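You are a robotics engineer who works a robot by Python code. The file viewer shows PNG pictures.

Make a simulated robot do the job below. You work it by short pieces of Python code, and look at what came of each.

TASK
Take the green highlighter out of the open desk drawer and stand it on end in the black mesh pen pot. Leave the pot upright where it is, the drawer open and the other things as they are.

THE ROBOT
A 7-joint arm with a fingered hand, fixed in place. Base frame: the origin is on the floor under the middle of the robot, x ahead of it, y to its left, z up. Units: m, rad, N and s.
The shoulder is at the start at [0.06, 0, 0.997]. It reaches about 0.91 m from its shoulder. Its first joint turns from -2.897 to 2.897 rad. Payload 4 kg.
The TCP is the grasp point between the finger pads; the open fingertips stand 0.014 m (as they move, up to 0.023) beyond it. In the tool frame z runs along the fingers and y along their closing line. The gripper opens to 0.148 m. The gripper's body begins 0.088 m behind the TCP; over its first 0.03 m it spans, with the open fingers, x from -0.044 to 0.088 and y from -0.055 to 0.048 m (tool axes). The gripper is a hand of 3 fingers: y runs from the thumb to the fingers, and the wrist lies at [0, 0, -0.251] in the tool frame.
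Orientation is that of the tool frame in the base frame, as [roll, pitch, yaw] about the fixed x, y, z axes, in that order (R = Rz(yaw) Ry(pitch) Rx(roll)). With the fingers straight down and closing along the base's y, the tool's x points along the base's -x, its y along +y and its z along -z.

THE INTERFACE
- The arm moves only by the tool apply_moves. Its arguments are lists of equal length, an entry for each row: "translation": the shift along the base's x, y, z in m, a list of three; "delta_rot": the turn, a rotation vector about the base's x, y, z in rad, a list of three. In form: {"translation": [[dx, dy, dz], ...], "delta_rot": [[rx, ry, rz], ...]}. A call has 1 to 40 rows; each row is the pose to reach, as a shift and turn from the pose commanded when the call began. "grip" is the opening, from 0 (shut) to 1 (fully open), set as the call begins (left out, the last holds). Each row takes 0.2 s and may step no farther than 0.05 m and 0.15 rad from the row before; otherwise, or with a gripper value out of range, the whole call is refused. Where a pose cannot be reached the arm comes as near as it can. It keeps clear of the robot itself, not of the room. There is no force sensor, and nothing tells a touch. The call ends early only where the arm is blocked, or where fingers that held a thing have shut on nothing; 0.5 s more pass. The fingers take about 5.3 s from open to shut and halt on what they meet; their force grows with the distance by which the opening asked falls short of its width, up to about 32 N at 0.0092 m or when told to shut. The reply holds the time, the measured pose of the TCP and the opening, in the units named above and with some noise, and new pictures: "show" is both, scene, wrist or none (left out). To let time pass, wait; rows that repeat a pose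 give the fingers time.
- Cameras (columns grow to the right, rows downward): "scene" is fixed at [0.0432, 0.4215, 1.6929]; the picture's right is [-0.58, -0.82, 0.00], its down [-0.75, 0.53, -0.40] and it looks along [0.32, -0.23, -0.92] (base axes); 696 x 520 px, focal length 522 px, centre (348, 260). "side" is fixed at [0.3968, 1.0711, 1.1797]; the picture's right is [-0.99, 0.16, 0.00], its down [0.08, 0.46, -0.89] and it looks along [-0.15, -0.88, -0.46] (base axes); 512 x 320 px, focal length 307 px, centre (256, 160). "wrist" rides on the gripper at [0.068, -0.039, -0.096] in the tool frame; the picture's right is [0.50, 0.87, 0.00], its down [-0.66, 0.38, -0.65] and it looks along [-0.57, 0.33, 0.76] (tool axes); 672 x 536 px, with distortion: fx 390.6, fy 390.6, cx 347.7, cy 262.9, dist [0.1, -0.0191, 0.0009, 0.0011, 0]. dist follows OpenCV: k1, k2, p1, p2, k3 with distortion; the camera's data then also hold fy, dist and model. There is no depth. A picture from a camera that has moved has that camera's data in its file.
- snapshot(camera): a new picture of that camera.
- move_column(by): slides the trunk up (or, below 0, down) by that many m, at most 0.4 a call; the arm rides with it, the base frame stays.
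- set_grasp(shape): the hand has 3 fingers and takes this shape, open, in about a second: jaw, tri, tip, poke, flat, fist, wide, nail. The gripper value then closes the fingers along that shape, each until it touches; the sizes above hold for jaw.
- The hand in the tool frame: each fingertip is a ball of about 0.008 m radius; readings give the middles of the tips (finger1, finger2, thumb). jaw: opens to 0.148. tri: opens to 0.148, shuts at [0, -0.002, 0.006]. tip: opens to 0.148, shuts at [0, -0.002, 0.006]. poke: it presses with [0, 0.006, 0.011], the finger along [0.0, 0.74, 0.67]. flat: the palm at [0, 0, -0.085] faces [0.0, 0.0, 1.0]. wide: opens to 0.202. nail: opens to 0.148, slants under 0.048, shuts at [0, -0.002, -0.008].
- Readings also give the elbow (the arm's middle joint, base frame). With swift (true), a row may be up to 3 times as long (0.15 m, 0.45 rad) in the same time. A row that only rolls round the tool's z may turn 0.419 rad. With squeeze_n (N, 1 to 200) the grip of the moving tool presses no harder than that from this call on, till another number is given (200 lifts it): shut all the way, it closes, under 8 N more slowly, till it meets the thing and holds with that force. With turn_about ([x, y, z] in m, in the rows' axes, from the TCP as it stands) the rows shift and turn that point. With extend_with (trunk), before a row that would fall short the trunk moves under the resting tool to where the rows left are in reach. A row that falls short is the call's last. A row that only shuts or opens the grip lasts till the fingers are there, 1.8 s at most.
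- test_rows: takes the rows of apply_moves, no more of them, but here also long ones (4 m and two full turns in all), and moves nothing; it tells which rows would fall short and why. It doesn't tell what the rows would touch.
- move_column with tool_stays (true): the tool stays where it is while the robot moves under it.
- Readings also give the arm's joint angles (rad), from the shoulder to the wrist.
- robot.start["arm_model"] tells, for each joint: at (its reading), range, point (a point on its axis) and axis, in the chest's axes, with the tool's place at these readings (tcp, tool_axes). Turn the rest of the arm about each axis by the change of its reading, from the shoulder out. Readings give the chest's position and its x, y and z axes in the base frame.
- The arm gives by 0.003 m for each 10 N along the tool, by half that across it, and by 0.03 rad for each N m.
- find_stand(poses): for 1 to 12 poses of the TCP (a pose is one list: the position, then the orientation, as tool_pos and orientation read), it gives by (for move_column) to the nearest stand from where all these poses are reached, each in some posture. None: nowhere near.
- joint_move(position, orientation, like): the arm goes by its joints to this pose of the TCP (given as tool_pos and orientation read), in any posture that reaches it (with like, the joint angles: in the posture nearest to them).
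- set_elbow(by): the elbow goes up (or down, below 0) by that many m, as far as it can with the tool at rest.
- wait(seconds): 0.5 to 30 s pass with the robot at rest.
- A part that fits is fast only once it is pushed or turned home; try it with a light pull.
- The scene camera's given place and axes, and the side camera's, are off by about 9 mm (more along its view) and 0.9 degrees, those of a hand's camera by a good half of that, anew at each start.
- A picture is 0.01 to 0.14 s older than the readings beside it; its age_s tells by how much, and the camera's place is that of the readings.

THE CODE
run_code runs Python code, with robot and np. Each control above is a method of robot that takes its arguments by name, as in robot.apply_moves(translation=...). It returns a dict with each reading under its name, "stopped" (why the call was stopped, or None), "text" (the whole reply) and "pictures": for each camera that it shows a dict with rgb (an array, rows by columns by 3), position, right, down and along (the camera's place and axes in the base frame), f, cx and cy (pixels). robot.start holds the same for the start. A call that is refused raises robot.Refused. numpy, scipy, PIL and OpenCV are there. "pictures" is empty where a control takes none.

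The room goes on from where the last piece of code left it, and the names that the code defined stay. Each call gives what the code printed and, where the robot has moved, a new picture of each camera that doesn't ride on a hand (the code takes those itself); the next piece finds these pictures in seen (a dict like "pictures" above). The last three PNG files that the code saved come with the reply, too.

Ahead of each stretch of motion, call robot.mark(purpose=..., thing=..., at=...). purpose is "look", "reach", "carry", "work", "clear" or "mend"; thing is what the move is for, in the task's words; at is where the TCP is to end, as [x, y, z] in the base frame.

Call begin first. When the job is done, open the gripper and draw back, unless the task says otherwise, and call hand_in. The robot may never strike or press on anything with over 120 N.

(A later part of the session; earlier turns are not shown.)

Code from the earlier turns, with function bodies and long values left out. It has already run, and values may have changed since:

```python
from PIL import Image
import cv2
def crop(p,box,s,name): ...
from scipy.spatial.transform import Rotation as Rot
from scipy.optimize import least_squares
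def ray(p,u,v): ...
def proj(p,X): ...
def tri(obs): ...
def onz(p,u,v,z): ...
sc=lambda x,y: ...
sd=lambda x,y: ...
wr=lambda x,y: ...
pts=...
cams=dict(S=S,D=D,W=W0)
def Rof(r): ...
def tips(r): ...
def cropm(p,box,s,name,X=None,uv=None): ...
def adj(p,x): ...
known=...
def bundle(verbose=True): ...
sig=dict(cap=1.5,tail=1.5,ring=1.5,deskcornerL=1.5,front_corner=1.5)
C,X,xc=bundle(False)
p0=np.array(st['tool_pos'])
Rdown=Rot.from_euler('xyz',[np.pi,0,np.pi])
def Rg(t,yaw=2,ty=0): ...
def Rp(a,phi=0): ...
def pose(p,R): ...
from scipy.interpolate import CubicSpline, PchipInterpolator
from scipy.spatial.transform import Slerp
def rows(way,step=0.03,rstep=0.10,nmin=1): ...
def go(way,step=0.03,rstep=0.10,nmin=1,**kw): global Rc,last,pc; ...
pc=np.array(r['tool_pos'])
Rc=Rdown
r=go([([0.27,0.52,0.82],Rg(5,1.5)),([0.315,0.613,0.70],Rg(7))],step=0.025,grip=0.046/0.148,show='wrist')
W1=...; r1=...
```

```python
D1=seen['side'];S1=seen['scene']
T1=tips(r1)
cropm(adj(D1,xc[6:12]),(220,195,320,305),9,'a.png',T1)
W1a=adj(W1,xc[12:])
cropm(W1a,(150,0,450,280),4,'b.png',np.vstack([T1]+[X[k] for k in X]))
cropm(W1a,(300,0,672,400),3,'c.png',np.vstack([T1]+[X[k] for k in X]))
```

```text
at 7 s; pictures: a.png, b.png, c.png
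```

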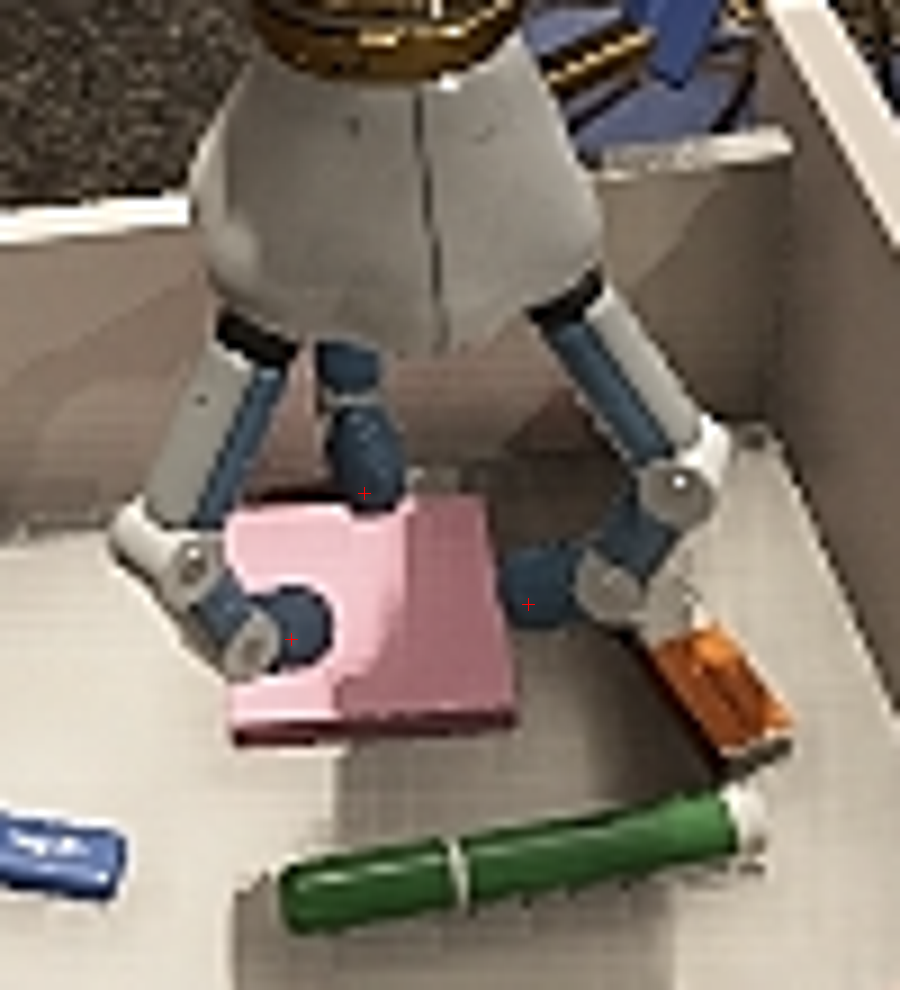

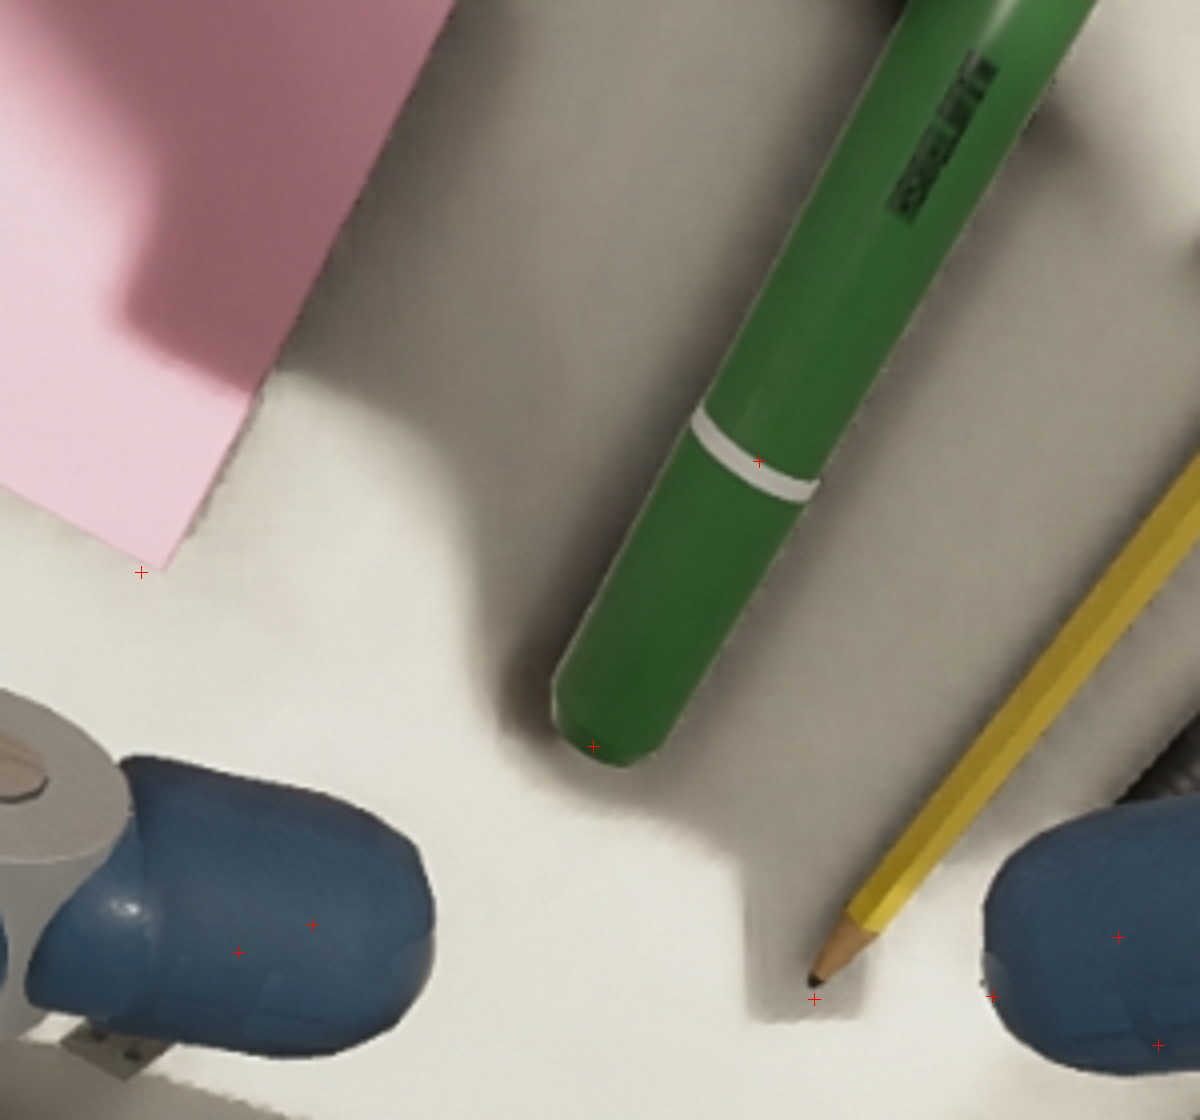

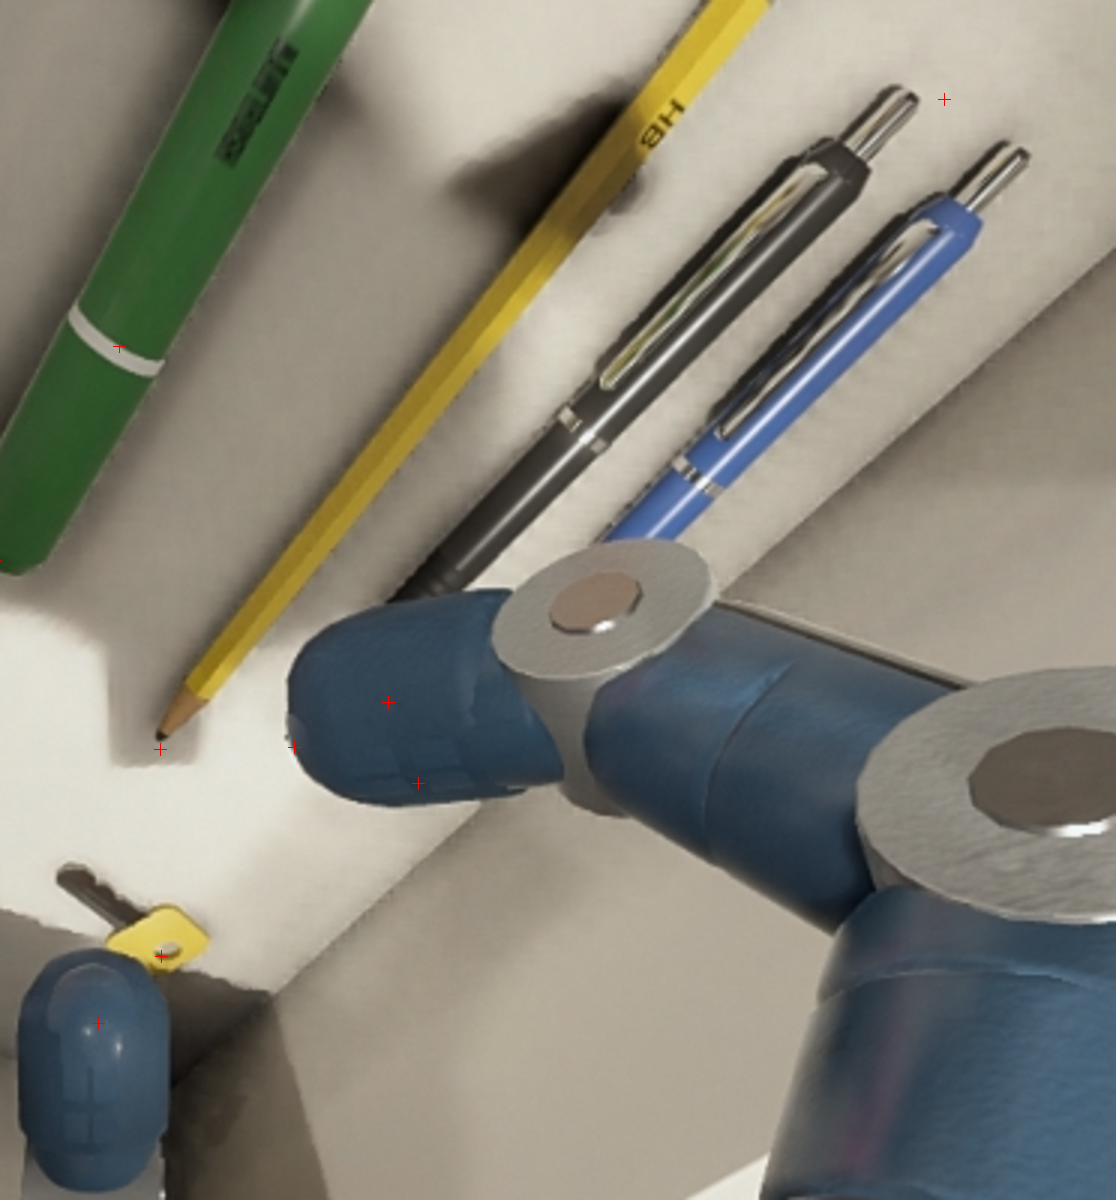

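```python
cams['W1']=W1
b=lambda x,y:(150+x/4,y/4); c_=lambda x,y:(300+x/3,y/3)
pts['pad_c2']['W1']=b(163,571);pts['pencil_tip']['W1']=b(812,988);pts['ring']['W1']=b(756,452);pts['cap']['W1']=b(600,738)
pts['blk_end']['W1']=c_(912,93);pts['key']['W1']=c_(160,938)
pts['blk_ring']=dict(W=wr(737,570),W1=c_(583,430));pts['blu_ring']=dict(W=wr(811,597),W1=c_(698,476),S=sc(402,771))
pts['blu_end']=dict(W=wr(985,449),W1=c_(1022,150))
pts['key_tip']=dict(W=wr(344,840),W1=c_(62,871),S=sc(358,454))
pts['label']=dict(W=wr(562,438),W1=b(943,138))
sig.update(cap=2,key=1.2)
known+=[('W1',T1[2],b(305,925),1.5),('W1',T1[0],c_(392,703),1.5),('W1',T1[1],c_(94,1022),1.5),
('D',T1[0],(220+530/9,195+595/9),1),('D',T1[2],(220+372/9,195+480/9),1),('D',T1[1],(220+300/9,195+622/9),1)]
C,X,xc=bundle()
# finger joints in the tool frame
R1=Rof(r1);p1=np.array(r1['tool_pos'])
def joint(uv,ang,side):
    o,d=ray(C['W1'],*uv);o=(o-p1)@R1;d=d@R1
    e=np.array([np.cos(ang),np.sin(ang),0]);n=np.array([-e[1],e[0],0]);n*=np.sign(n@o)
    x=o+d*(side-o@n)/(d@n);return round(x@e,4),round(x[2],4)
print('f1 distal',joint((499,201),np.pi/6,.01),'mid',joint((657,260),np.pi/6,.011),'thumb distal',joint((145,190),-np.pi/2,.01))
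d=np.linalg.norm(X['ring']-C['W1']['position']);print('diam',d*np.linalg.norm(ray(C['W1'],*b(695,414))[1]-ray(C['W1'],*b(816,490))[1]))
```

```text
17.948785194205957 [[ 0.0018 -0.0072  0.0007  0.0174  0.0104  0.0001]
 [-0.0088 -0.0053 -0.0035 -0.0101 -0.005   0.0058]
 [ 0.0054  0.0002  0.0001  0.0035  0.0071 -0.0068]]
cap [0.3472 0.6207 0.6098] [0.0018 0.0013 0.0028] {'S': [-0.8, 0.5], 'D': [-0.7, 0.6], 'W': [0.5, -0.5], 'W1': [-0.4, -0.2]}
ring [0.3043 0.6186 0.6102] [0.0013 0.0012 0.0031] {'S': [0.1, 0.1], 'D': [-1.0, -0.1], 'W': [0.7, -0.4], 'W1': [-0.1, 0.0]}
tail [0.2253 0.6156 0.6094] [0.0016 0.0019 0.0027] {'S': [0.3, 0.4], 'D': [-0.4, -0.4], 'W': [0.1, 0.4]}
pencil_tip [0.3747 0.6736 0.605 ] [0.0012 0.001  0.0016] {'S': [-0.5, -0.1], 'W': [0.2, 0.1], 'W1': [-0.2, -0.2]}
pencil_end [0.2002 0.6704 0.6051] [0.0009 0.0012 0.0016] {'S': [0.3, 0.4], 'D': [-0.5, 0.1], 'W': [-0.0, 0.0]}
pad_c [0.2763 0.5708 0.6102] [0.0011 0.001  0.0015] {'S': [-0.4, 0.2], 'D': [-0.1, -0.4], 'W': [-0.1, -0.2]}
pad_c2 [0.3517 0.566  0.6103] [0.001  0.0005 0.0015] {'S': [-0.9, 0.4], 'D': [-0.0, 0.7], 'W': [0.2, 0.4], 'W1': [-0.3, -0.2]}
usb [0.4039 0.593  0.6065] [0.0013 0.0011 0.0019] {'S': [0.2, 0.2], 'D': [0.1, 0.2], 'W': [-0.1, 0.3]}
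eraser_or [0.2231 0.5765 0.6112] [0.001  0.0011 0.0019] {'S': [0.0, 0.1], 'D': [0.2, 0.0], 'W': [-0.2, 0.1]}
key [0.4329 0.7124 0.6036] [0.0022 0.0019 0.0023] {'S': [0.8, 0.1], 'W': [0.6, -0.4], 'W1': [-0.1, 0.7]}
front_corner [0.1746 0.4372 0.7288] [0.0013 0.0016 0.0035] {'S': [-0.1, 0.4], 'D': [-0.4, -0.2], 'W': [-0.1, -0.0]}
pot_top [0.4886 0.0125 0.8549] [0.0029 0.0036 0.0036] {'S': [-0.0, -0.1], 'D': [0.1, 0.1]}
pot_bot [0.4886 0.0117 0.764 ] [0.0031 0.0037 0.0034] {'S': [-0.0, -0.2], 'D': [0.3, 0.3]}
deskcorner [ 0.4345 -0.1004  0.7607] [0.0032 0.0045 0.0032] {'S': [0.2, 0.1], 'D': [-0.3, 0.4]}
deskcornerL [0.4385 0.7981 0.7603] [0.0029 0.0033 0.0032] {'S': [1.0, 0.9], 'W': [-0.2, 2.1]}
blk_tip [0.3601 0.6974 0.606 ] [0.0014 0.0015 0.0018] {'S': [-0.0, -0.2], 'W': [0.1, -0.1]}
blu_tip [0.3559 0.7293 0.606 ] [0.0014 0.0015 0.0018] {'S': [-0.1, -0.3], 'W': [0.2, -0.1]}
blk_end [0.2201 0.7019 0.6058] [0.0006 0.0015 0.0022] {'S': [0.4, -0.0], 'W': [-0.5, -0.7], 'W1': [0.2, 0.3]}
blk_ring [0.2789 0.6997 0.6059] [0.0013 0.0048 0.0064] {'W': [0.0, 0.0], 'W1': [-0.0, -0.0]}
blu_ring [0.2748 0.7251 0.6065] [0.0007 0.002  0.0024] {'W': [0.5, -0.0], 'W1': [-0.1, 0.0], 'S': [0.1, -0.1]}
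blu_end [0.2165 0.7221 0.6078] [0.0007 0.0023 0.0028] {'W': [-0.4, -0.4], 'W1': [0.1, 0.1]}
key_tip [0.4229 0.678  0.6016] [0.0021 0.0015 0.0024] {'W': [0.3, -0.3], 'W1': [0.2, 0.0], 'S': [0.1, -0.9]}
label [0.2669 0.6164 0.6172] [0.0007 0.0011 0.0031] {'W': [-0.4, 0.2], 'W1': [0.1, -0.0]}
S [-0.  -0.4]
S [ 0.4 -0.8]
S [-0.4  0.3]
D [ 0.  -0.4]
D [0.2 0.2]
D [ 0.3 -0.6]
W [0.9 0.5]
W [-4.   1.2]
W [ 0.  -0.4]
W1 [ 1.1 -0.6]
W1 [-1.8 -0.1]
W1 [0.7 0.6]
D [ 0.3 -0.8]
D [-0.1 -0.2]
D [-0.1  0.1]
f1 distal (np.float64(0.0501), np.float64(-0.0207)) mid (np.float64(0.0641), np.float64(-0.0499)) thumb distal (np.float64(0.0509), np.float64(-0.0182))
diam 0.016144765495061494
at 7 s; pictures: none, as the robot has not moved
```

```python
def gmask(p):
    a=p['rgb'].astype(int);m=((a[...,1]-a[...,0]>15)&(a[...,1]-a[...,2]>15)).astype(np.uint8)
    return cv2.morphologyEx(m,cv2.MORPH_OPEN,np.ones((3,3),np.uint8))
m=gmask(W1);mid=[]
for v in list(range(4,95,10))+list(range(130,165,8)):
    us=np.nonzero(m[v,250:450])[0]+250
    o,d1=ray(C['W1'],us.min(),v+.5);_,d2=ray(C['W1'],us.max()+1,v+.5);d=d1+d2
    mid.append(o+d*(0.6093-o[2])/d[2])
mid=np.array(mid);k=np.polyfit(mid[:,0],mid[:,1],1);yaw=np.degrees(np.arctan(k[0]));print(yaw,np.polyval(k,0.319))
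Rgr=Rg(7,yaw)
hc=np.array([0.319,np.polyval(k,0.319),0.6093])
g=hc-Rgr.apply([0,-0.006,-0.008]);g[2]=0.605;print(g)
assert abs(yaw-2.4)<2 and abs(hc[1]-0.6193)<0.003
robot.mark(purpose='reach',thing='green highlighter',at=g.tolist())
r=go([(g+[0,-0.002,0.03],Rgr),(g,Rgr)],step=0.012,grip=0.041/0.148,show='wrist')
W2=r['pictures']['wrist'];r2=r;print(tips(r))
cropm(adj(W2,xc[12:]),(0,0,672,536),2,'w.png',np.vstack([tips(r)]+[X[k] for k in ('cap','ring','pencil_tip','pad_c2','label','key_tip','blk_tip','blu_tip')]))
```

```text
2.4227076187200347 0.6196432089419546
[0.3187 0.6266 0.605 ]
11 rows; time: 9.6
tool_pos: [0.3204, 0.6285, 0.612]
orientation: [3.011, 0.002, -3.098]
width: 0.0417
shape: nail
fingertips: [[0.0238, 0.0132, -0.0103], [-0.0241, 0.015, -0.01], [0.0006, -0.0278, -0.0077]]
joint angles: [-1.127, 1.335, 0.103, 0.602, -0.049, 1.089, -0.45]
elbow: [0.2028, 0.3048, 0.9417]
joints allow a turn about the tool's z of: [3.665, -2.618]
trunk travel left (down, up): [-0.332, 0.258]
chest position: [-0.0003, -0.0007, 0.8976]
chest axes: [[1.0, -0.0001, 0.0004], [0.0001, 1.0, 0.0007], [-0.0004, -0.0007, 1.0]]
[[0.2961 0.6392 0.6239]
 [0.3439 0.6431 0.6239]
 [0.321  0.5999 0.616 ]]
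at 10 s; pictures: scene, side, w.png
```

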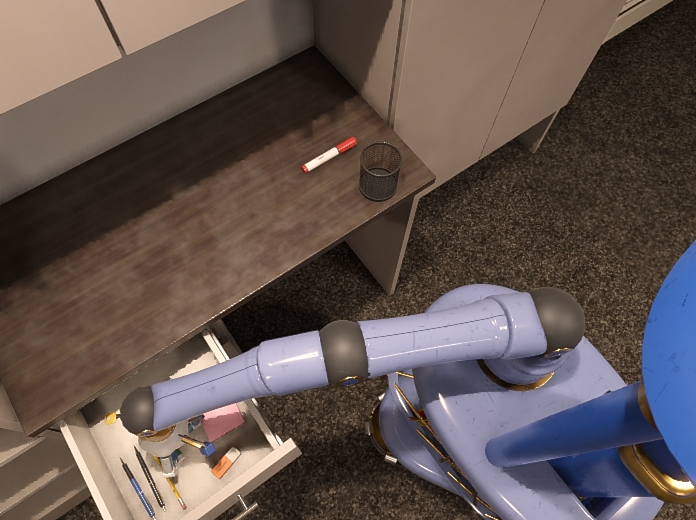

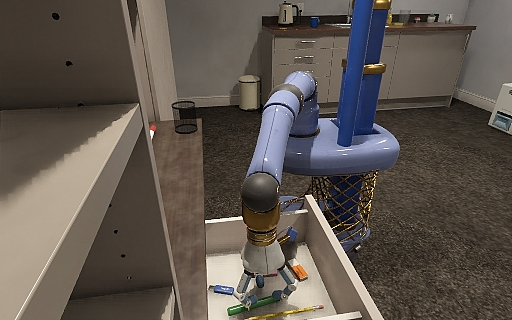

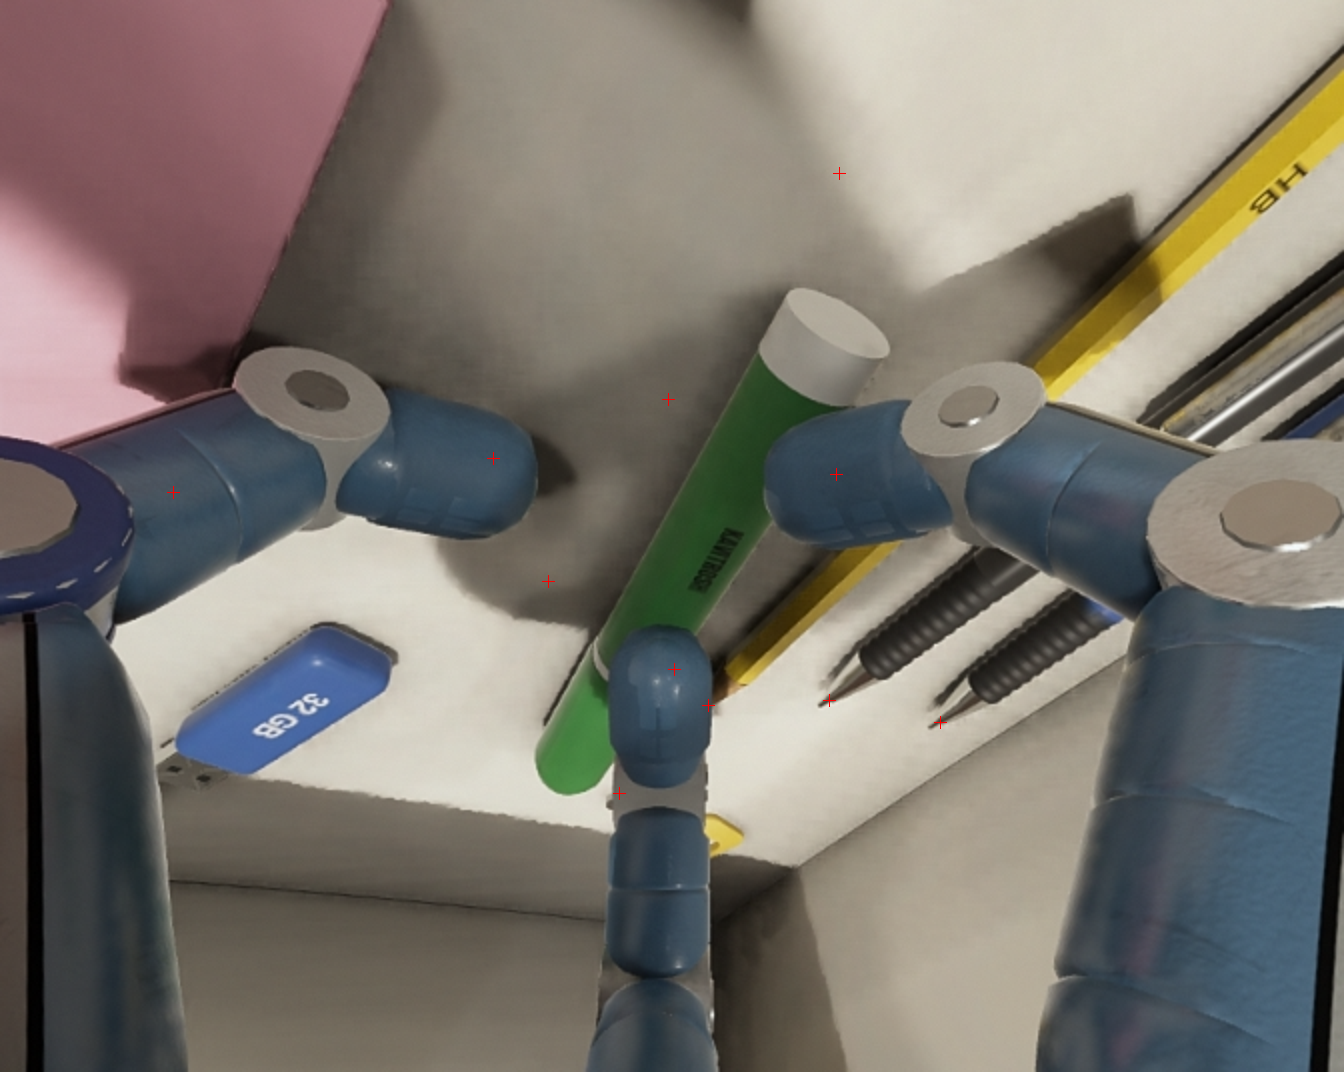

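```python
D2=seen['side'];S2=seen['scene']
up=np.array([0.3187,0.6266,0.642])
robot.mark(purpose='mend',thing='green highlighter',at=up.tolist())
r=go([(up,Rgr)],step=0.01,show='wrist')
r3=r;W3=robot.snapshot(camera='wrist')['pictures']['wrist'];D3=robot.snapshot(camera='side')['pictures']['side']
cropm(adj(W3,xc[12:]),(0,0,672,536),2,'w.png',np.vstack([tips(r)]+[X[k] for k in ('pencil_tip','pad_c2','key_tip','blk_tip','blu_tip','usb')]))
cropm(adj(D3,xc[6:12]),(200,230,330,320),8,'a.png',np.vstack([X[k] for k in ('pad_c','pad_c2','usb','eraser_or','pencil_end')]))
```

```text
5 rows; time: 11.0
tool_pos: [0.3198, 0.627, 0.6414]
orientation: [3.019, -0.002, -3.098]
width: 0.0403
shape: nail
fingertips: [[0.0257, 0.0146, -0.0076], [-0.0244, 0.0152, -0.0079], [0.0006, -0.0278, -0.0077]]
joint angles: [-1.127, 1.281, 0.105, 0.614, -0.049, 1.138, -0.445]
elbow: [0.1982, 0.3003, 0.958]
joints allow a turn about the tool's z of: [3.665, -2.618]
trunk travel left (down, up): [-0.332, 0.258]
chest position: [-0.0006, 0.0004, 0.8979]
chest axes: [[1.0, 0.0, 0.0], [0.0, 1.0, -0.0003], [0.0, 0.0003, 1.0]]
at 11 s; pictures: scene, side, w.png, a.png
```

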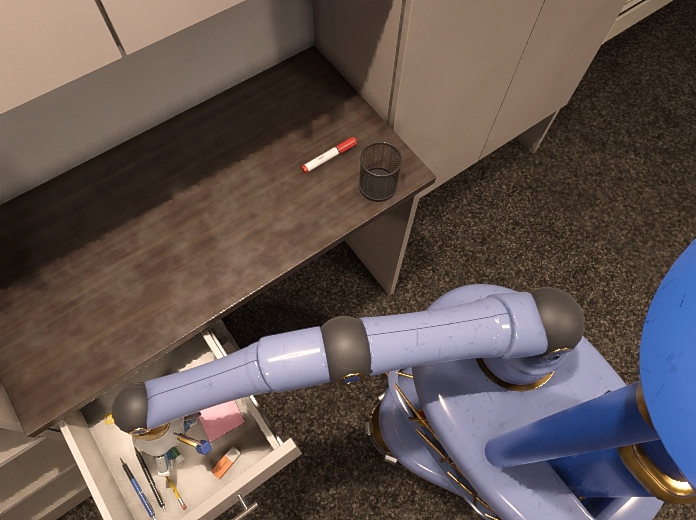

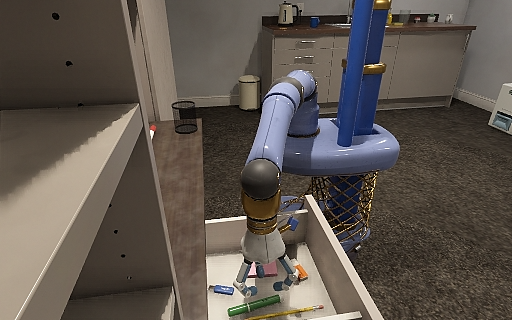

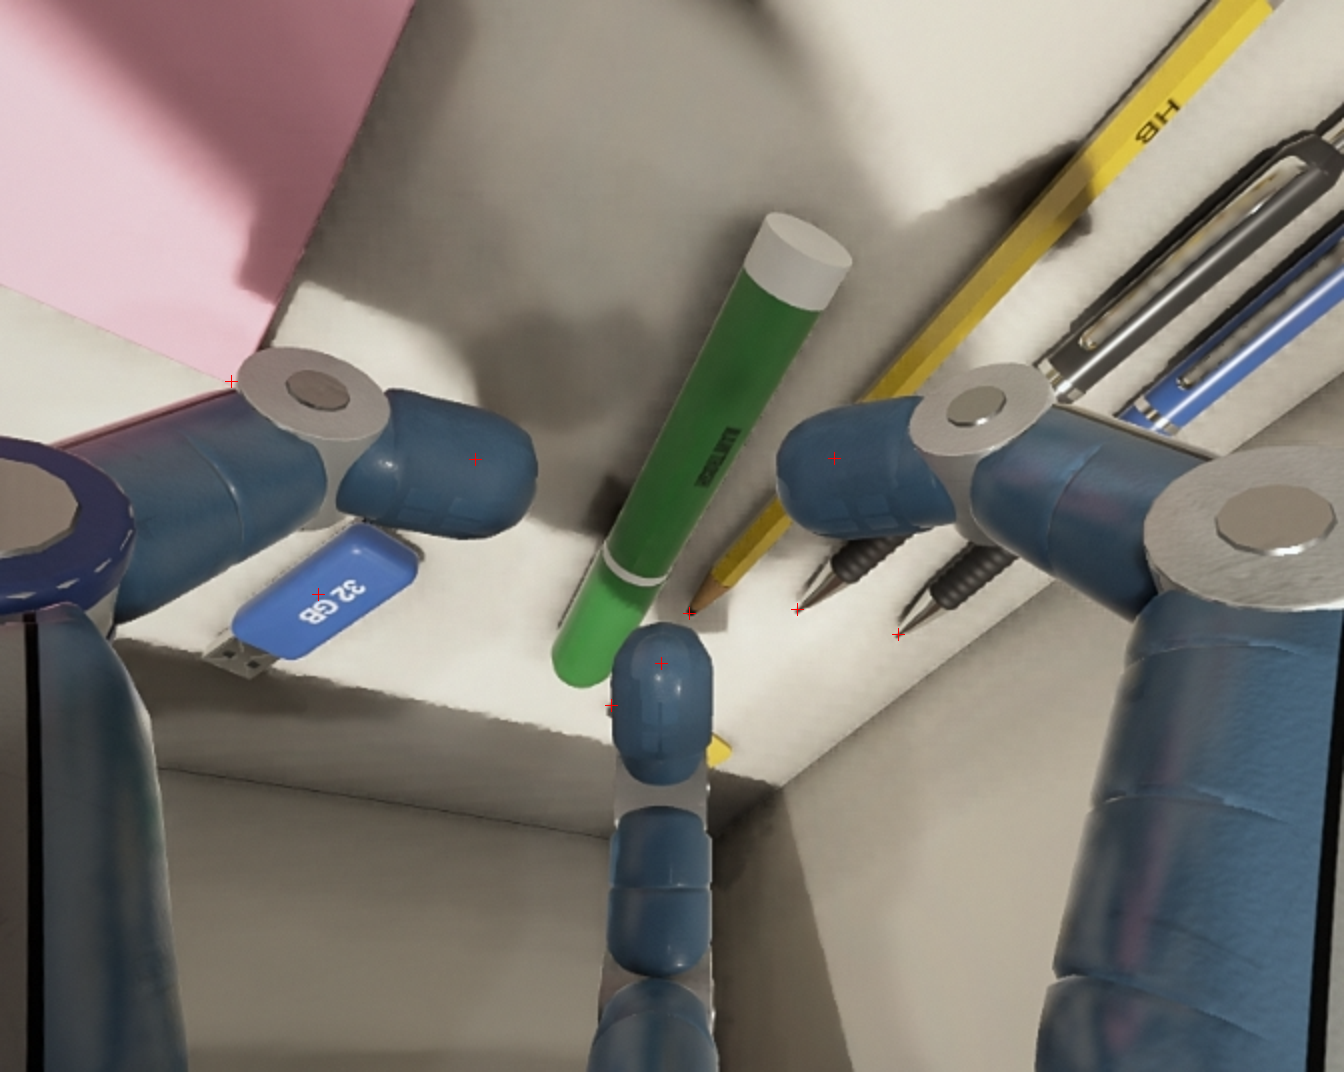

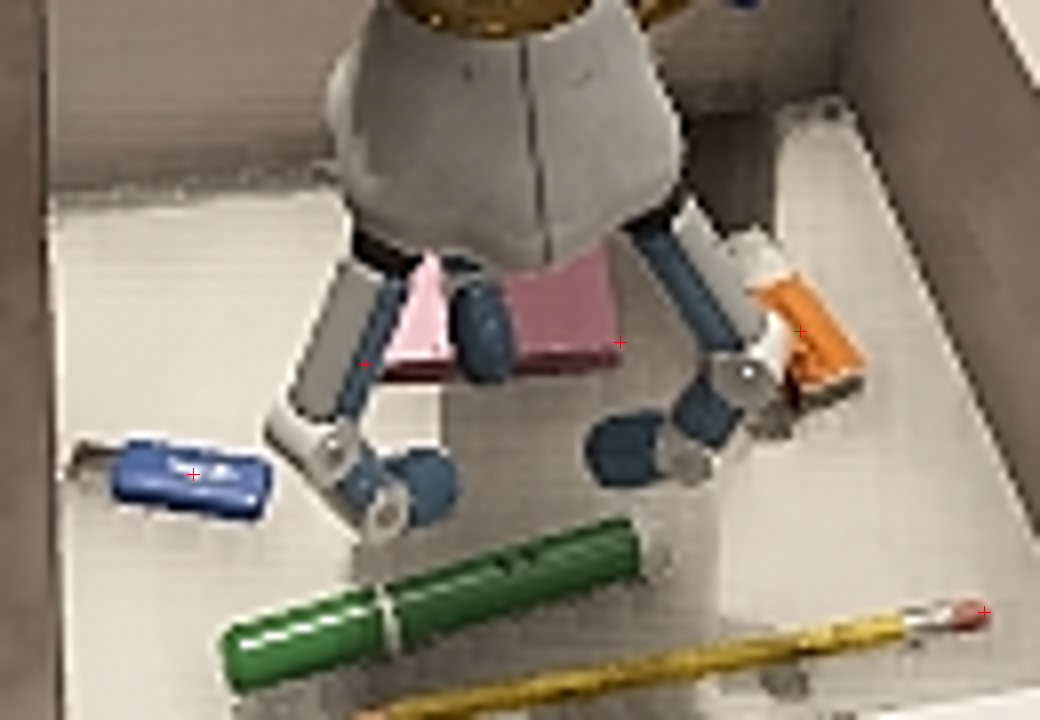

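```python
cams['W3']=W3
pts['pencil_tip']['W3']=(690/2,615/2);pts['blk_tip']['W3']=(797/2,610/2);pts['blu_tip']['W3']=(898/2,635/2)
C,X,xc=bundle(False);print(xc.reshape(3,6),X['pencil_tip'],X['pot_top'],X['pot_bot'],X['ring'])
m=gmask(W3);mid=[]
for v in list(range(160,265,10))+[298,305,312]:
    us=np.nonzero(m[v,250:450])[0]+250
    o,d1=ray(C['W3'],us.min(),v+.5);_,d2=ray(C['W3'],us.max()+1,v+.5);d=d1+d2
    mid.append(o+d*(0.6093-o[2])/d[2])
mid=np.array(mid);k=np.polyfit(mid[:,0],mid[:,1],1);yaw=np.degrees(np.arctan(k[0]));print(yaw,mid[:,1]-np.polyval(k,mid[:,0]))
tail=onz(C['W3'],809/2,240/2,0.6093);print('tail',tail,'ring',onz(C['W3'],635/2,562/2,0.6093),'cap',onz(C['W3'],578/2,668/2,0.6093),onz(C['D'],200+226/8,230+660/8,0.6093))
ax=np.array([np.cos(np.radians(yaw)),np.sin(np.radians(yaw)),0])
hc=tail+0.026*ax;hc[1]=np.polyval(k,hc[0])
def Rq(a,phi=0): return Rp(a,phi)*Rot.from_euler('z',np.pi)
def test(way): return robot.test_rows(translation=[(np.array(p)-pc).tolist() for p,R in way],delta_rot=[(R*Rc.inv()).as_rotvec().tolist() for p,R in way])['text'].split('\n')[0]
for t in (5,6,7,8):
    R=Rg(t,yaw);g=hc-R.apply([0,-0.006,-0.008]);g[2]=0.605
    print(t,g,np.linalg.norm(g+R.apply([0,0,-.251])-[0.06,0,0.897]),test([(g,R)]))
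for a in (50,70,90):
    print(a,test([(g,R),([0.30,0.58,0.80],R),([0.40,0.3,0.96],Slerp([0,1],Rot.concatenate([R,Rq(a,15)]))(0.6)),([0.488,0.012,0.98],Rq(a,15)),([0.488,0.012,0.89],Rq(a,15))]))
```

```text
[[ 0.0018 -0.0071  0.001   0.0174  0.0104  0.0002]
 [-0.0088 -0.0051 -0.0033 -0.0099 -0.0048  0.0058]
 [ 0.0054  0.0002  0.0001  0.0034  0.0071 -0.0067]] [0.3746 0.6736 0.6053] [0.4885 0.0127 0.855 ] [0.4885 0.0119 0.7641] [0.3043 0.6186 0.6103]
9.38473235119372 [ 0.     -0.      0.0001 -0.0001  0.0001 -0.0001  0.      0.     -0.
 -0.     -0.0001 -0.0002 -0.0001  0.0003]
tail [0.2816 0.6361 0.6093] ring [0.3606 0.6491 0.6093] cap [0.4015 0.656  0.6093] [0.3995 0.6535 0.6093]
5 [0.3061 0.6471 0.605 ] 0.6748655149642036 would fall short: row 1 (row 1: the arm is stretched; short by 0.017 m and 0.052 rad; no clear posture reaches the last pose from here; it does with the tool turned by [0.209, -0.157, -0.017] rad about the base axes; with extend_with the robot looks for a place from which the rows are in reach)
6 [0.3061 0.6473 0.605 ] 0.6712808252519709 would fall short: row 1 (row 1: the arm is stretched; short by 0.013 m and 0.035 rad; no clear posture reaches the last pose from here; it does with the tool turned by [0.209, -0.157, -0.017] rad about the base axes; with extend_with the robot looks for a place from which the rows are in reach)
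7 [0.3061 0.6474 0.605 ] 0.667713886096271 would fall short: row 1 (row 1: the arm is stretched; short by 0.006 m and 0.017 rad; no clear posture reaches the last pose from here; it does with the tool turned by [0.262, 0.035, 0.0] rad about the base axes; with extend_with the robot looks for a place from which the rows are in reach)
8 [0.3061 0.6475 0.605 ] 0.6641661236150965 every row is in reach
50 would fall short: row 3 (row 3: joint 6 at its end (1 is at the shoulder); short by 0.135 m and 0.576 rad; another posture of the arm reaches the last pose; with extend_with the robot looks for a place from which the rows are in reach)
70 would fall short: row 3, 4 (row 3: joint 6 at its end (1 is at the shoulder); short by 0.157 m and 0.611 rad; another posture of the arm reaches the last pose; with extend_with the robot looks for a place from which the rows are in reach)
90 would fall short: row 3, 4, 5 (row 3: joint 6 at its end (1 is at the shoulder); short by 0.146 m and 0.524 rad; another posture of the arm reaches the last pose; with extend_with the robot looks for a place from which the rows are in reach)
at 11 s; pictures: scene, side
```

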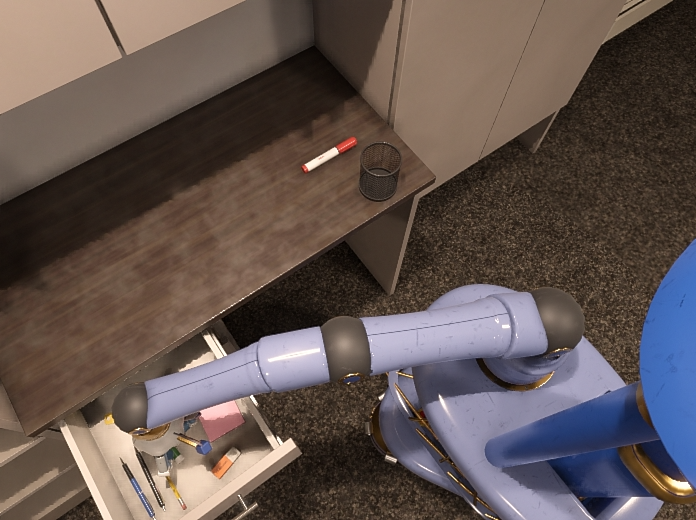

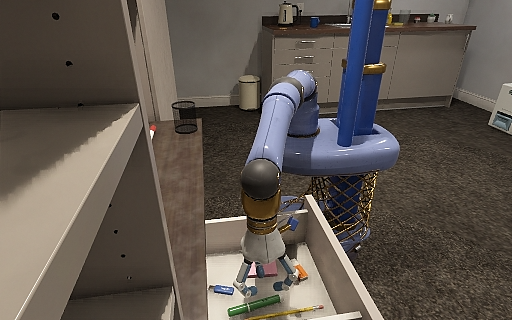

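```python
AM=robot.start['arm_model'];q0=np.array(AM['at']);AX=np.array(AM['axis']);AX/=np.linalg.norm(AX,axis=1)[:,None];PT=np.array(AM['point']);RG=np.array(AM['range'])
chest=np.array(last['chest position'])
def fk(q):
    R=np.eye(3);t=np.zeros(3);ps=[]
    for i in range(7):
        ps.append(R@PT[i]+t+chest)
        Ri=Rot.from_rotvec(AX[i]*(q[i]-q0[i])).as_matrix()
        t=t+R@(PT[i]-Ri@PT[i]);R=R@Ri
    return R@np.array(AM['tcp'])+t+chest,Rot.from_matrix(R@np.array(AM['tool_axes']).T),np.array(ps)
qn=np.array(last['joint angles']);print(fk(qn)[0],last['tool_pos'])
def ik(p,R,qs,w=0.003):
    def f(q):
        a,B,_=fk(q);return np.r_[a-p,0.25*(B*R.inv()).as_rotvec(),w*(q-qs)]
    o=least_squares(f,np.clip(qs,RG[:,0]+1e-3,RG[:,1]-1e-3),bounds=(RG[:,0],RG[:,1]));return o.x,np.linalg.norm(o.fun[:6])
for a in (20,35,50,65):
  for phi in (20,):
    for z in (0.98,0.89):
      for j7 in (1.5,-2.8):
        q,e=ik(np.array([0.488,0.012,z]),Rq(a,phi),np.array([-0.8,0.2,0,2,-1.5,1.2,j7]))
        print(a,phi,z,np.round(q,2),round(e,4),fk(q)[2][3])
```

```text
[0.319  0.6277 0.6433] [0.3198, 0.627, 0.6414]
20 20 0.98 [ 1.   -0.73  1.02  2.48 -0.29 -0.06  2.5 ] 0.0003 [-0.0274  0.1939  1.1619]
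20 20 0.98 [-0.69 -0.27 -0.23  2.48 -1.78  0.8  -2.57] 0.0001 [ 0.0214 -0.0423  1.2318]
20 20 0.89 [ 1.29 -0.84  1.41  2.57 -0.04 -0.26  2.5 ] 0.0135 [0.0253 0.247  1.1275]
20 20 0.89 [-0.61 -0.   -0.18  2.57 -2.03  0.86 -2.14] 0.0136 [0.0912 0.0146 1.2349]
35 20 0.98 [ 1.12 -0.82  1.22  2.34 -0.55  0.26  3.  ] 0.0003 [-0.0119  0.2282  1.1381]
35 20 0.98 [-0.69 -0.11 -0.13  2.34 -1.53  1.06 -2.56] 0.0 [ 0.0624 -0.0033  1.2367]
35 20 0.89 [ 1.3  -1.04  1.47  2.46 -0.16  0.03  2.89] 0.0003 [0.0176 0.2887 1.0705]
35 20 0.89 [-0.66  0.11 -0.11  2.46 -1.71  1.05 -2.17] 0.0001 [0.1193 0.0419 1.2287]
50 20 0.98 [ 1.29 -0.89  1.37  2.16 -0.36  0.57  3.  ] 0.0002 [0.0214 0.2579 1.1144]
50 20 0.98 [-0.7   0.06 -0.1   2.16 -1.34  1.29 -2.54] 0.0 [0.1055 0.0344 1.2318]
50 20 0.89 [-1.76  1.11 -1.6   2.27 -0.11  0.4   3.  ] 0.0002 [0.0393 0.303  1.0486]
50 20 0.89 [-0.7   0.25 -0.1   2.27 -1.42  1.21 -2.24] 0.0 [0.1517 0.0731 1.2156]
65 20 0.98 [-1.67  0.99 -1.67  1.94 -0.22  0.87  3.  ] 0.0002 [0.0686 0.2821 1.0856]
65 20 0.98 [-0.7   0.23 -0.12  1.94 -1.18  1.48 -2.54] 0.0 [0.1471 0.0688 1.2179]
65 20 0.89 [-1.62  1.21 -1.57  2.05  0.01  0.74  3.  ] 0.0002 [0.0789 0.3164 1.018 ]
65 20 0.89 [-0.71  0.39 -0.12  2.05 -1.19  1.37 -2.3 ] 0.0 [0.1842 0.1007 1.1964]
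at 11 s; pictures: none, as the robot has not moved
```

```python
Rgr=Rg(10,yaw)
g=hc-Rgr.apply([0,-0.0045,-0.008])-[0.001,0.0005,0];g[2]=0.605;print(g)
robot.mark(purpose='reach',thing='green highlighter',at=g.tolist())
r=go([(g+[0,0,0.021],Rgr),(g,Rgr)],step=0.009,rstep=0.05,show='wrist')
W4=r['pictures']['wrist'];r4=r;print(tips(r))
cropm(adj(W4,xc[12:]),(0,0,672,536),2,'w.png',np.vstack([tips(r),tail]+[X[k] for k in ('pencil_tip','pad_c2','key_tip','blk_tip','blu_tip')]))
```

```text
[0.3053 0.6458 0.605 ]
7 rows; time: 12.8
tool_pos: [0.3071, 0.644, 0.6048]
orientation: [2.969, -0.003, -2.981]
width: 0.0408
shape: nail
fingertips: [[0.0257, 0.0146, -0.0076], [-0.0244, 0.0152, -0.0079], [0.0006, -0.0278, -0.0077]]
joint angles: [-1.134, 1.384, 0.143, 0.531, -0.049, 1.087, -0.56]
elbow: [0.1978, 0.3074, 0.9239]
joints allow a turn about the tool's z of: [3.665, -2.618]
trunk travel left (down, up): [-0.332, 0.258]
chest position: [-0.0006, 0.0003, 0.8979]
chest axes: [[1.0, 0.0, 0.0], [0.0, 1.0, -0.0002], [0.0, 0.0002, 1.0]]
[[0.2797 0.6528 0.6149]
 [0.329  0.6613 0.6151]
 [0.3111 0.6156 0.6076]]
at 13 s; pictures: scene, side, w.png
```

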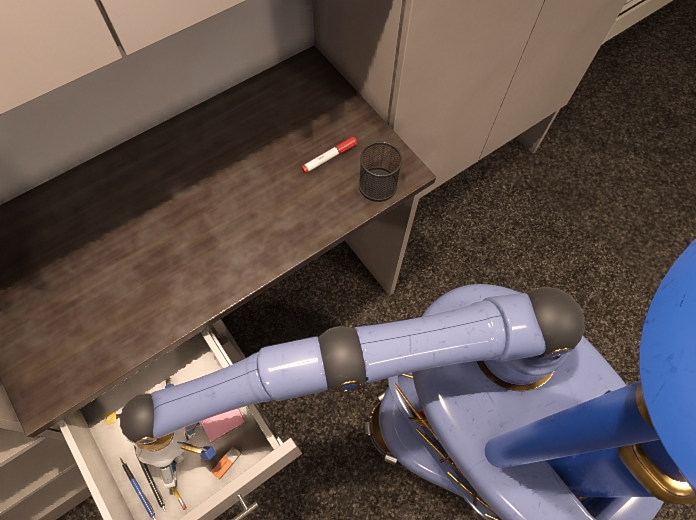

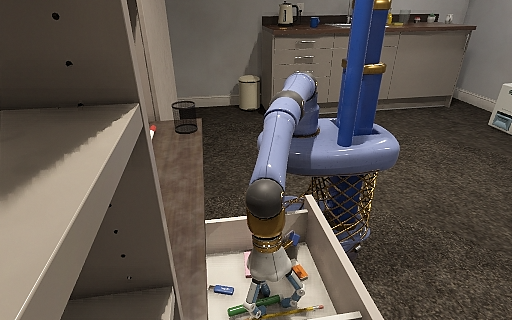

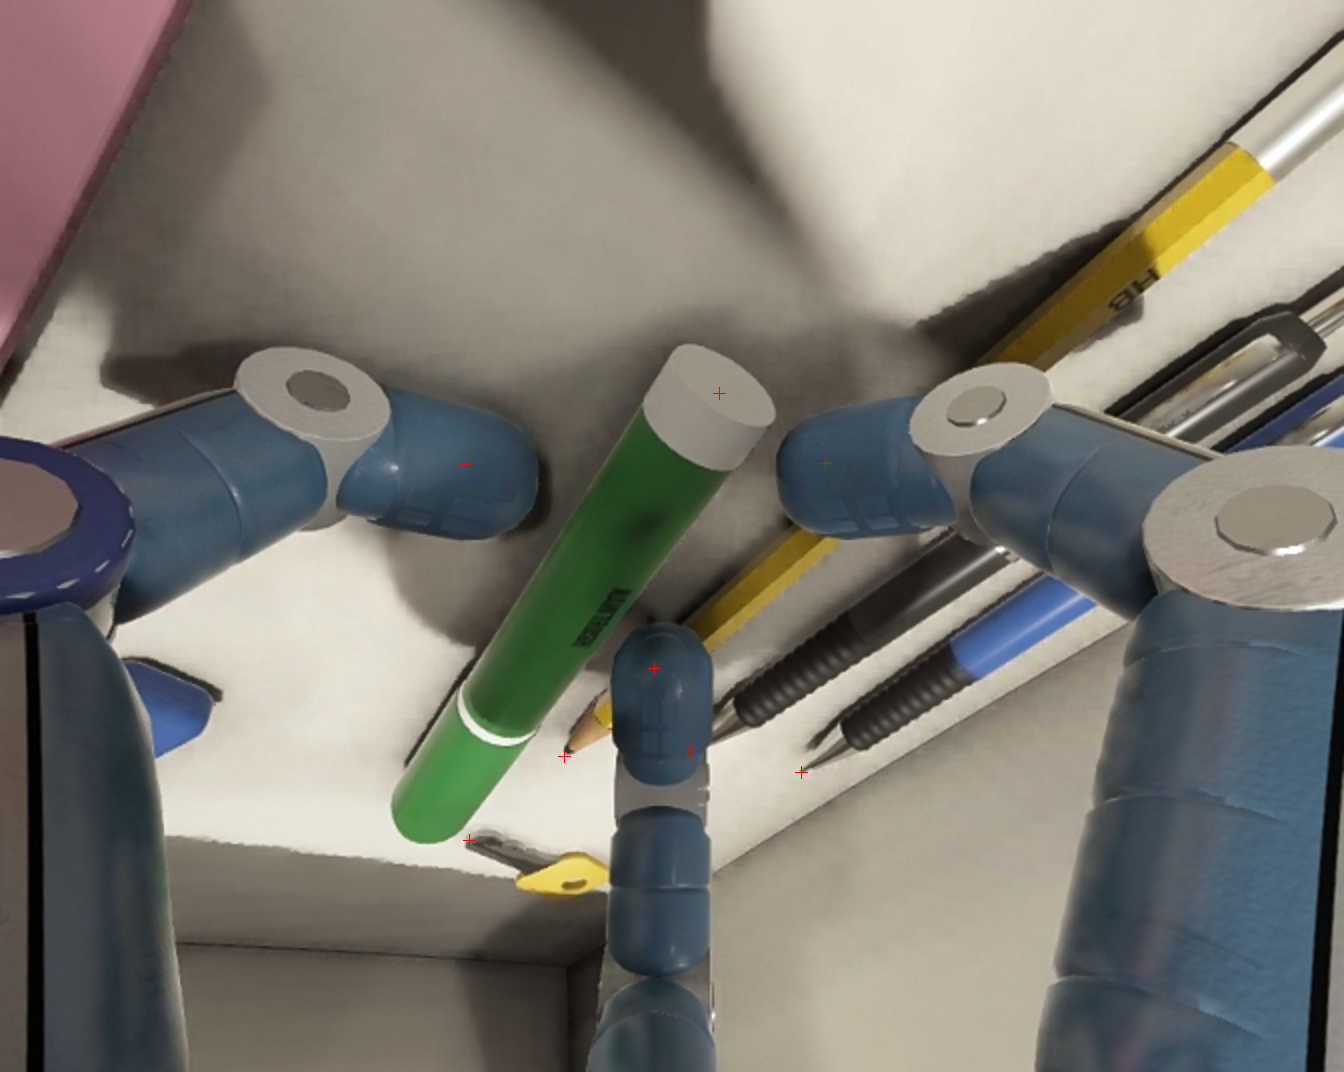

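```python
g2=g+[-0.0007,0,-0.0025]
robot.mark(purpose='reach',thing='green highlighter',at=g2.tolist())
d=g2-pc
last=r=robot.apply_moves(translation=[(d*f).tolist() for f in (.4,.75,1,1,1,1)],delta_rot=[[0,0,0]]*6,grip=0,squeeze_n=5,show='wrist');pc=g2
print(r['text']);print(tips(r))
W5=r['pictures']['wrist'];r5=r
cropm(adj(W5,xc[12:]),(0,0,672,536),2,'w.png',np.vstack([tips(r),tail]))
```

```text
time: 14.4
tool_pos: [0.3064, 0.6451, 0.6022]
orientation: [2.971, -0.003, -2.981]
width: 0.0189
shape: nail
fingertips: [[0.016, 0.0094, -0.0084], [-0.0101, 0.0068, -0.0071], [0.0002, -0.0214, -0.0073]]
joint angles: [-1.134, 1.381, 0.143, 0.541, -0.051, 1.08, -0.559]
elbow: [0.1956, 0.3111, 0.9235]
joints allow a turn about the tool's z of: [3.665, -2.618]
trunk travel left (down, up): [-0.332, 0.258]
chest position: [-0.0006, 0.0003, 0.8979]
chest axes: [[1.0, 0.0001, 0.0], [-0.0001, 1.0, -0.0002], [0.0, 0.0002, 1.0]]
[[0.2894 0.6503 0.6121]
 [0.3155 0.6521 0.6103]
 [0.3098 0.623  0.6058]]
at 14 s; pictures: scene, side, w.png
```

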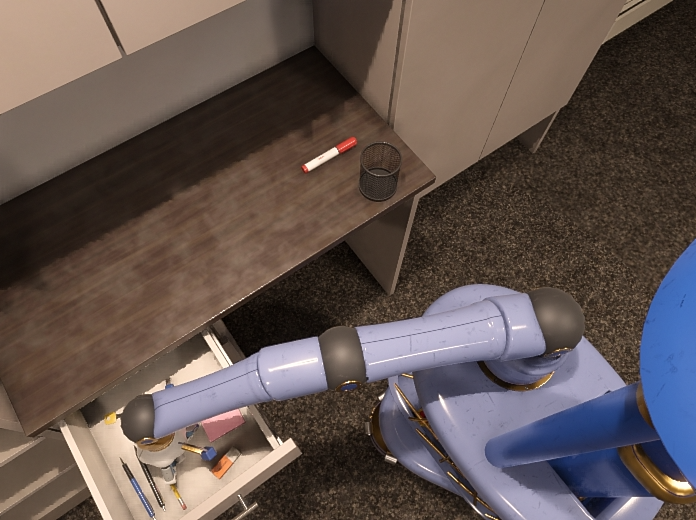

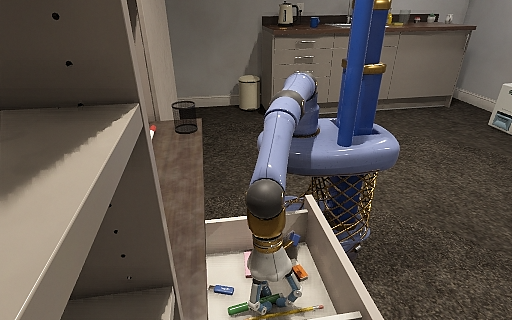

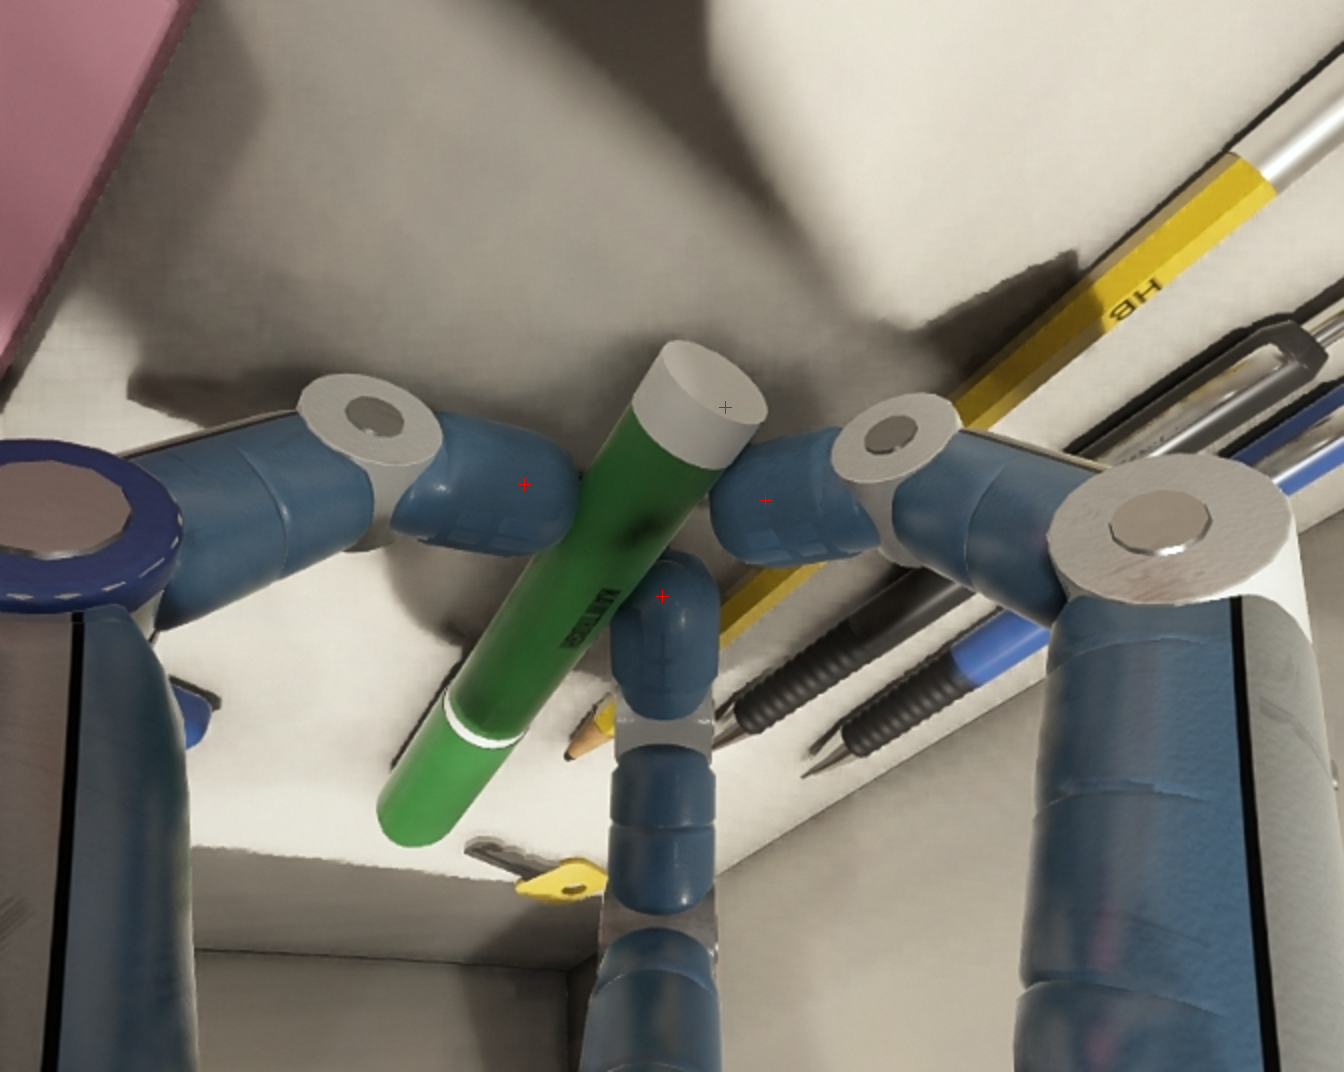

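```python
l1=pc+[-0.002,-0.012,0.05]
robot.mark(purpose='carry',thing='green highlighter',at=l1.tolist())
r=go([(l1,Rgr)],step=0.008,show='wrist')
W6=r['pictures']['wrist'];r6=r;D6=robot.snapshot(camera='side')['pictures']['side']
cropm(adj(W6,xc[12:]),(0,0,672,536),2,'w.png',tips(r))
cropm(adj(D6,xc[6:12]),(200,230,330,320),8,'a.png',tips(r))
```

```text
9 rows; time: 16.7
tool_pos: [0.3034, 0.6323, 0.6524]
orientation: [2.969, -0.003, -2.981]
width: 0.0159
shape: nail
fingertips: [[0.0111, 0.0066, -0.0104], [-0.0067, 0.0069, -0.009], [0.0002, -0.0197, -0.008]]
joint angles: [-1.115, 1.206, 0.148, 0.744, -0.049, 1.052, -0.55]
elbow: [0.2026, 0.2957, 0.9819]
joints allow a turn about the tool's z of: [3.84, -2.618]
trunk travel left (down, up): [-0.332, 0.258]
chest position: [-0.0006, 0.0004, 0.8979]
chest axes: [[1.0, 0.0, -0.0001], [0.0, 1.0, -0.0003], [0.0001, 0.0003, 1.0]]
at 17 s; pictures: scene, side, w.png, a.png
```

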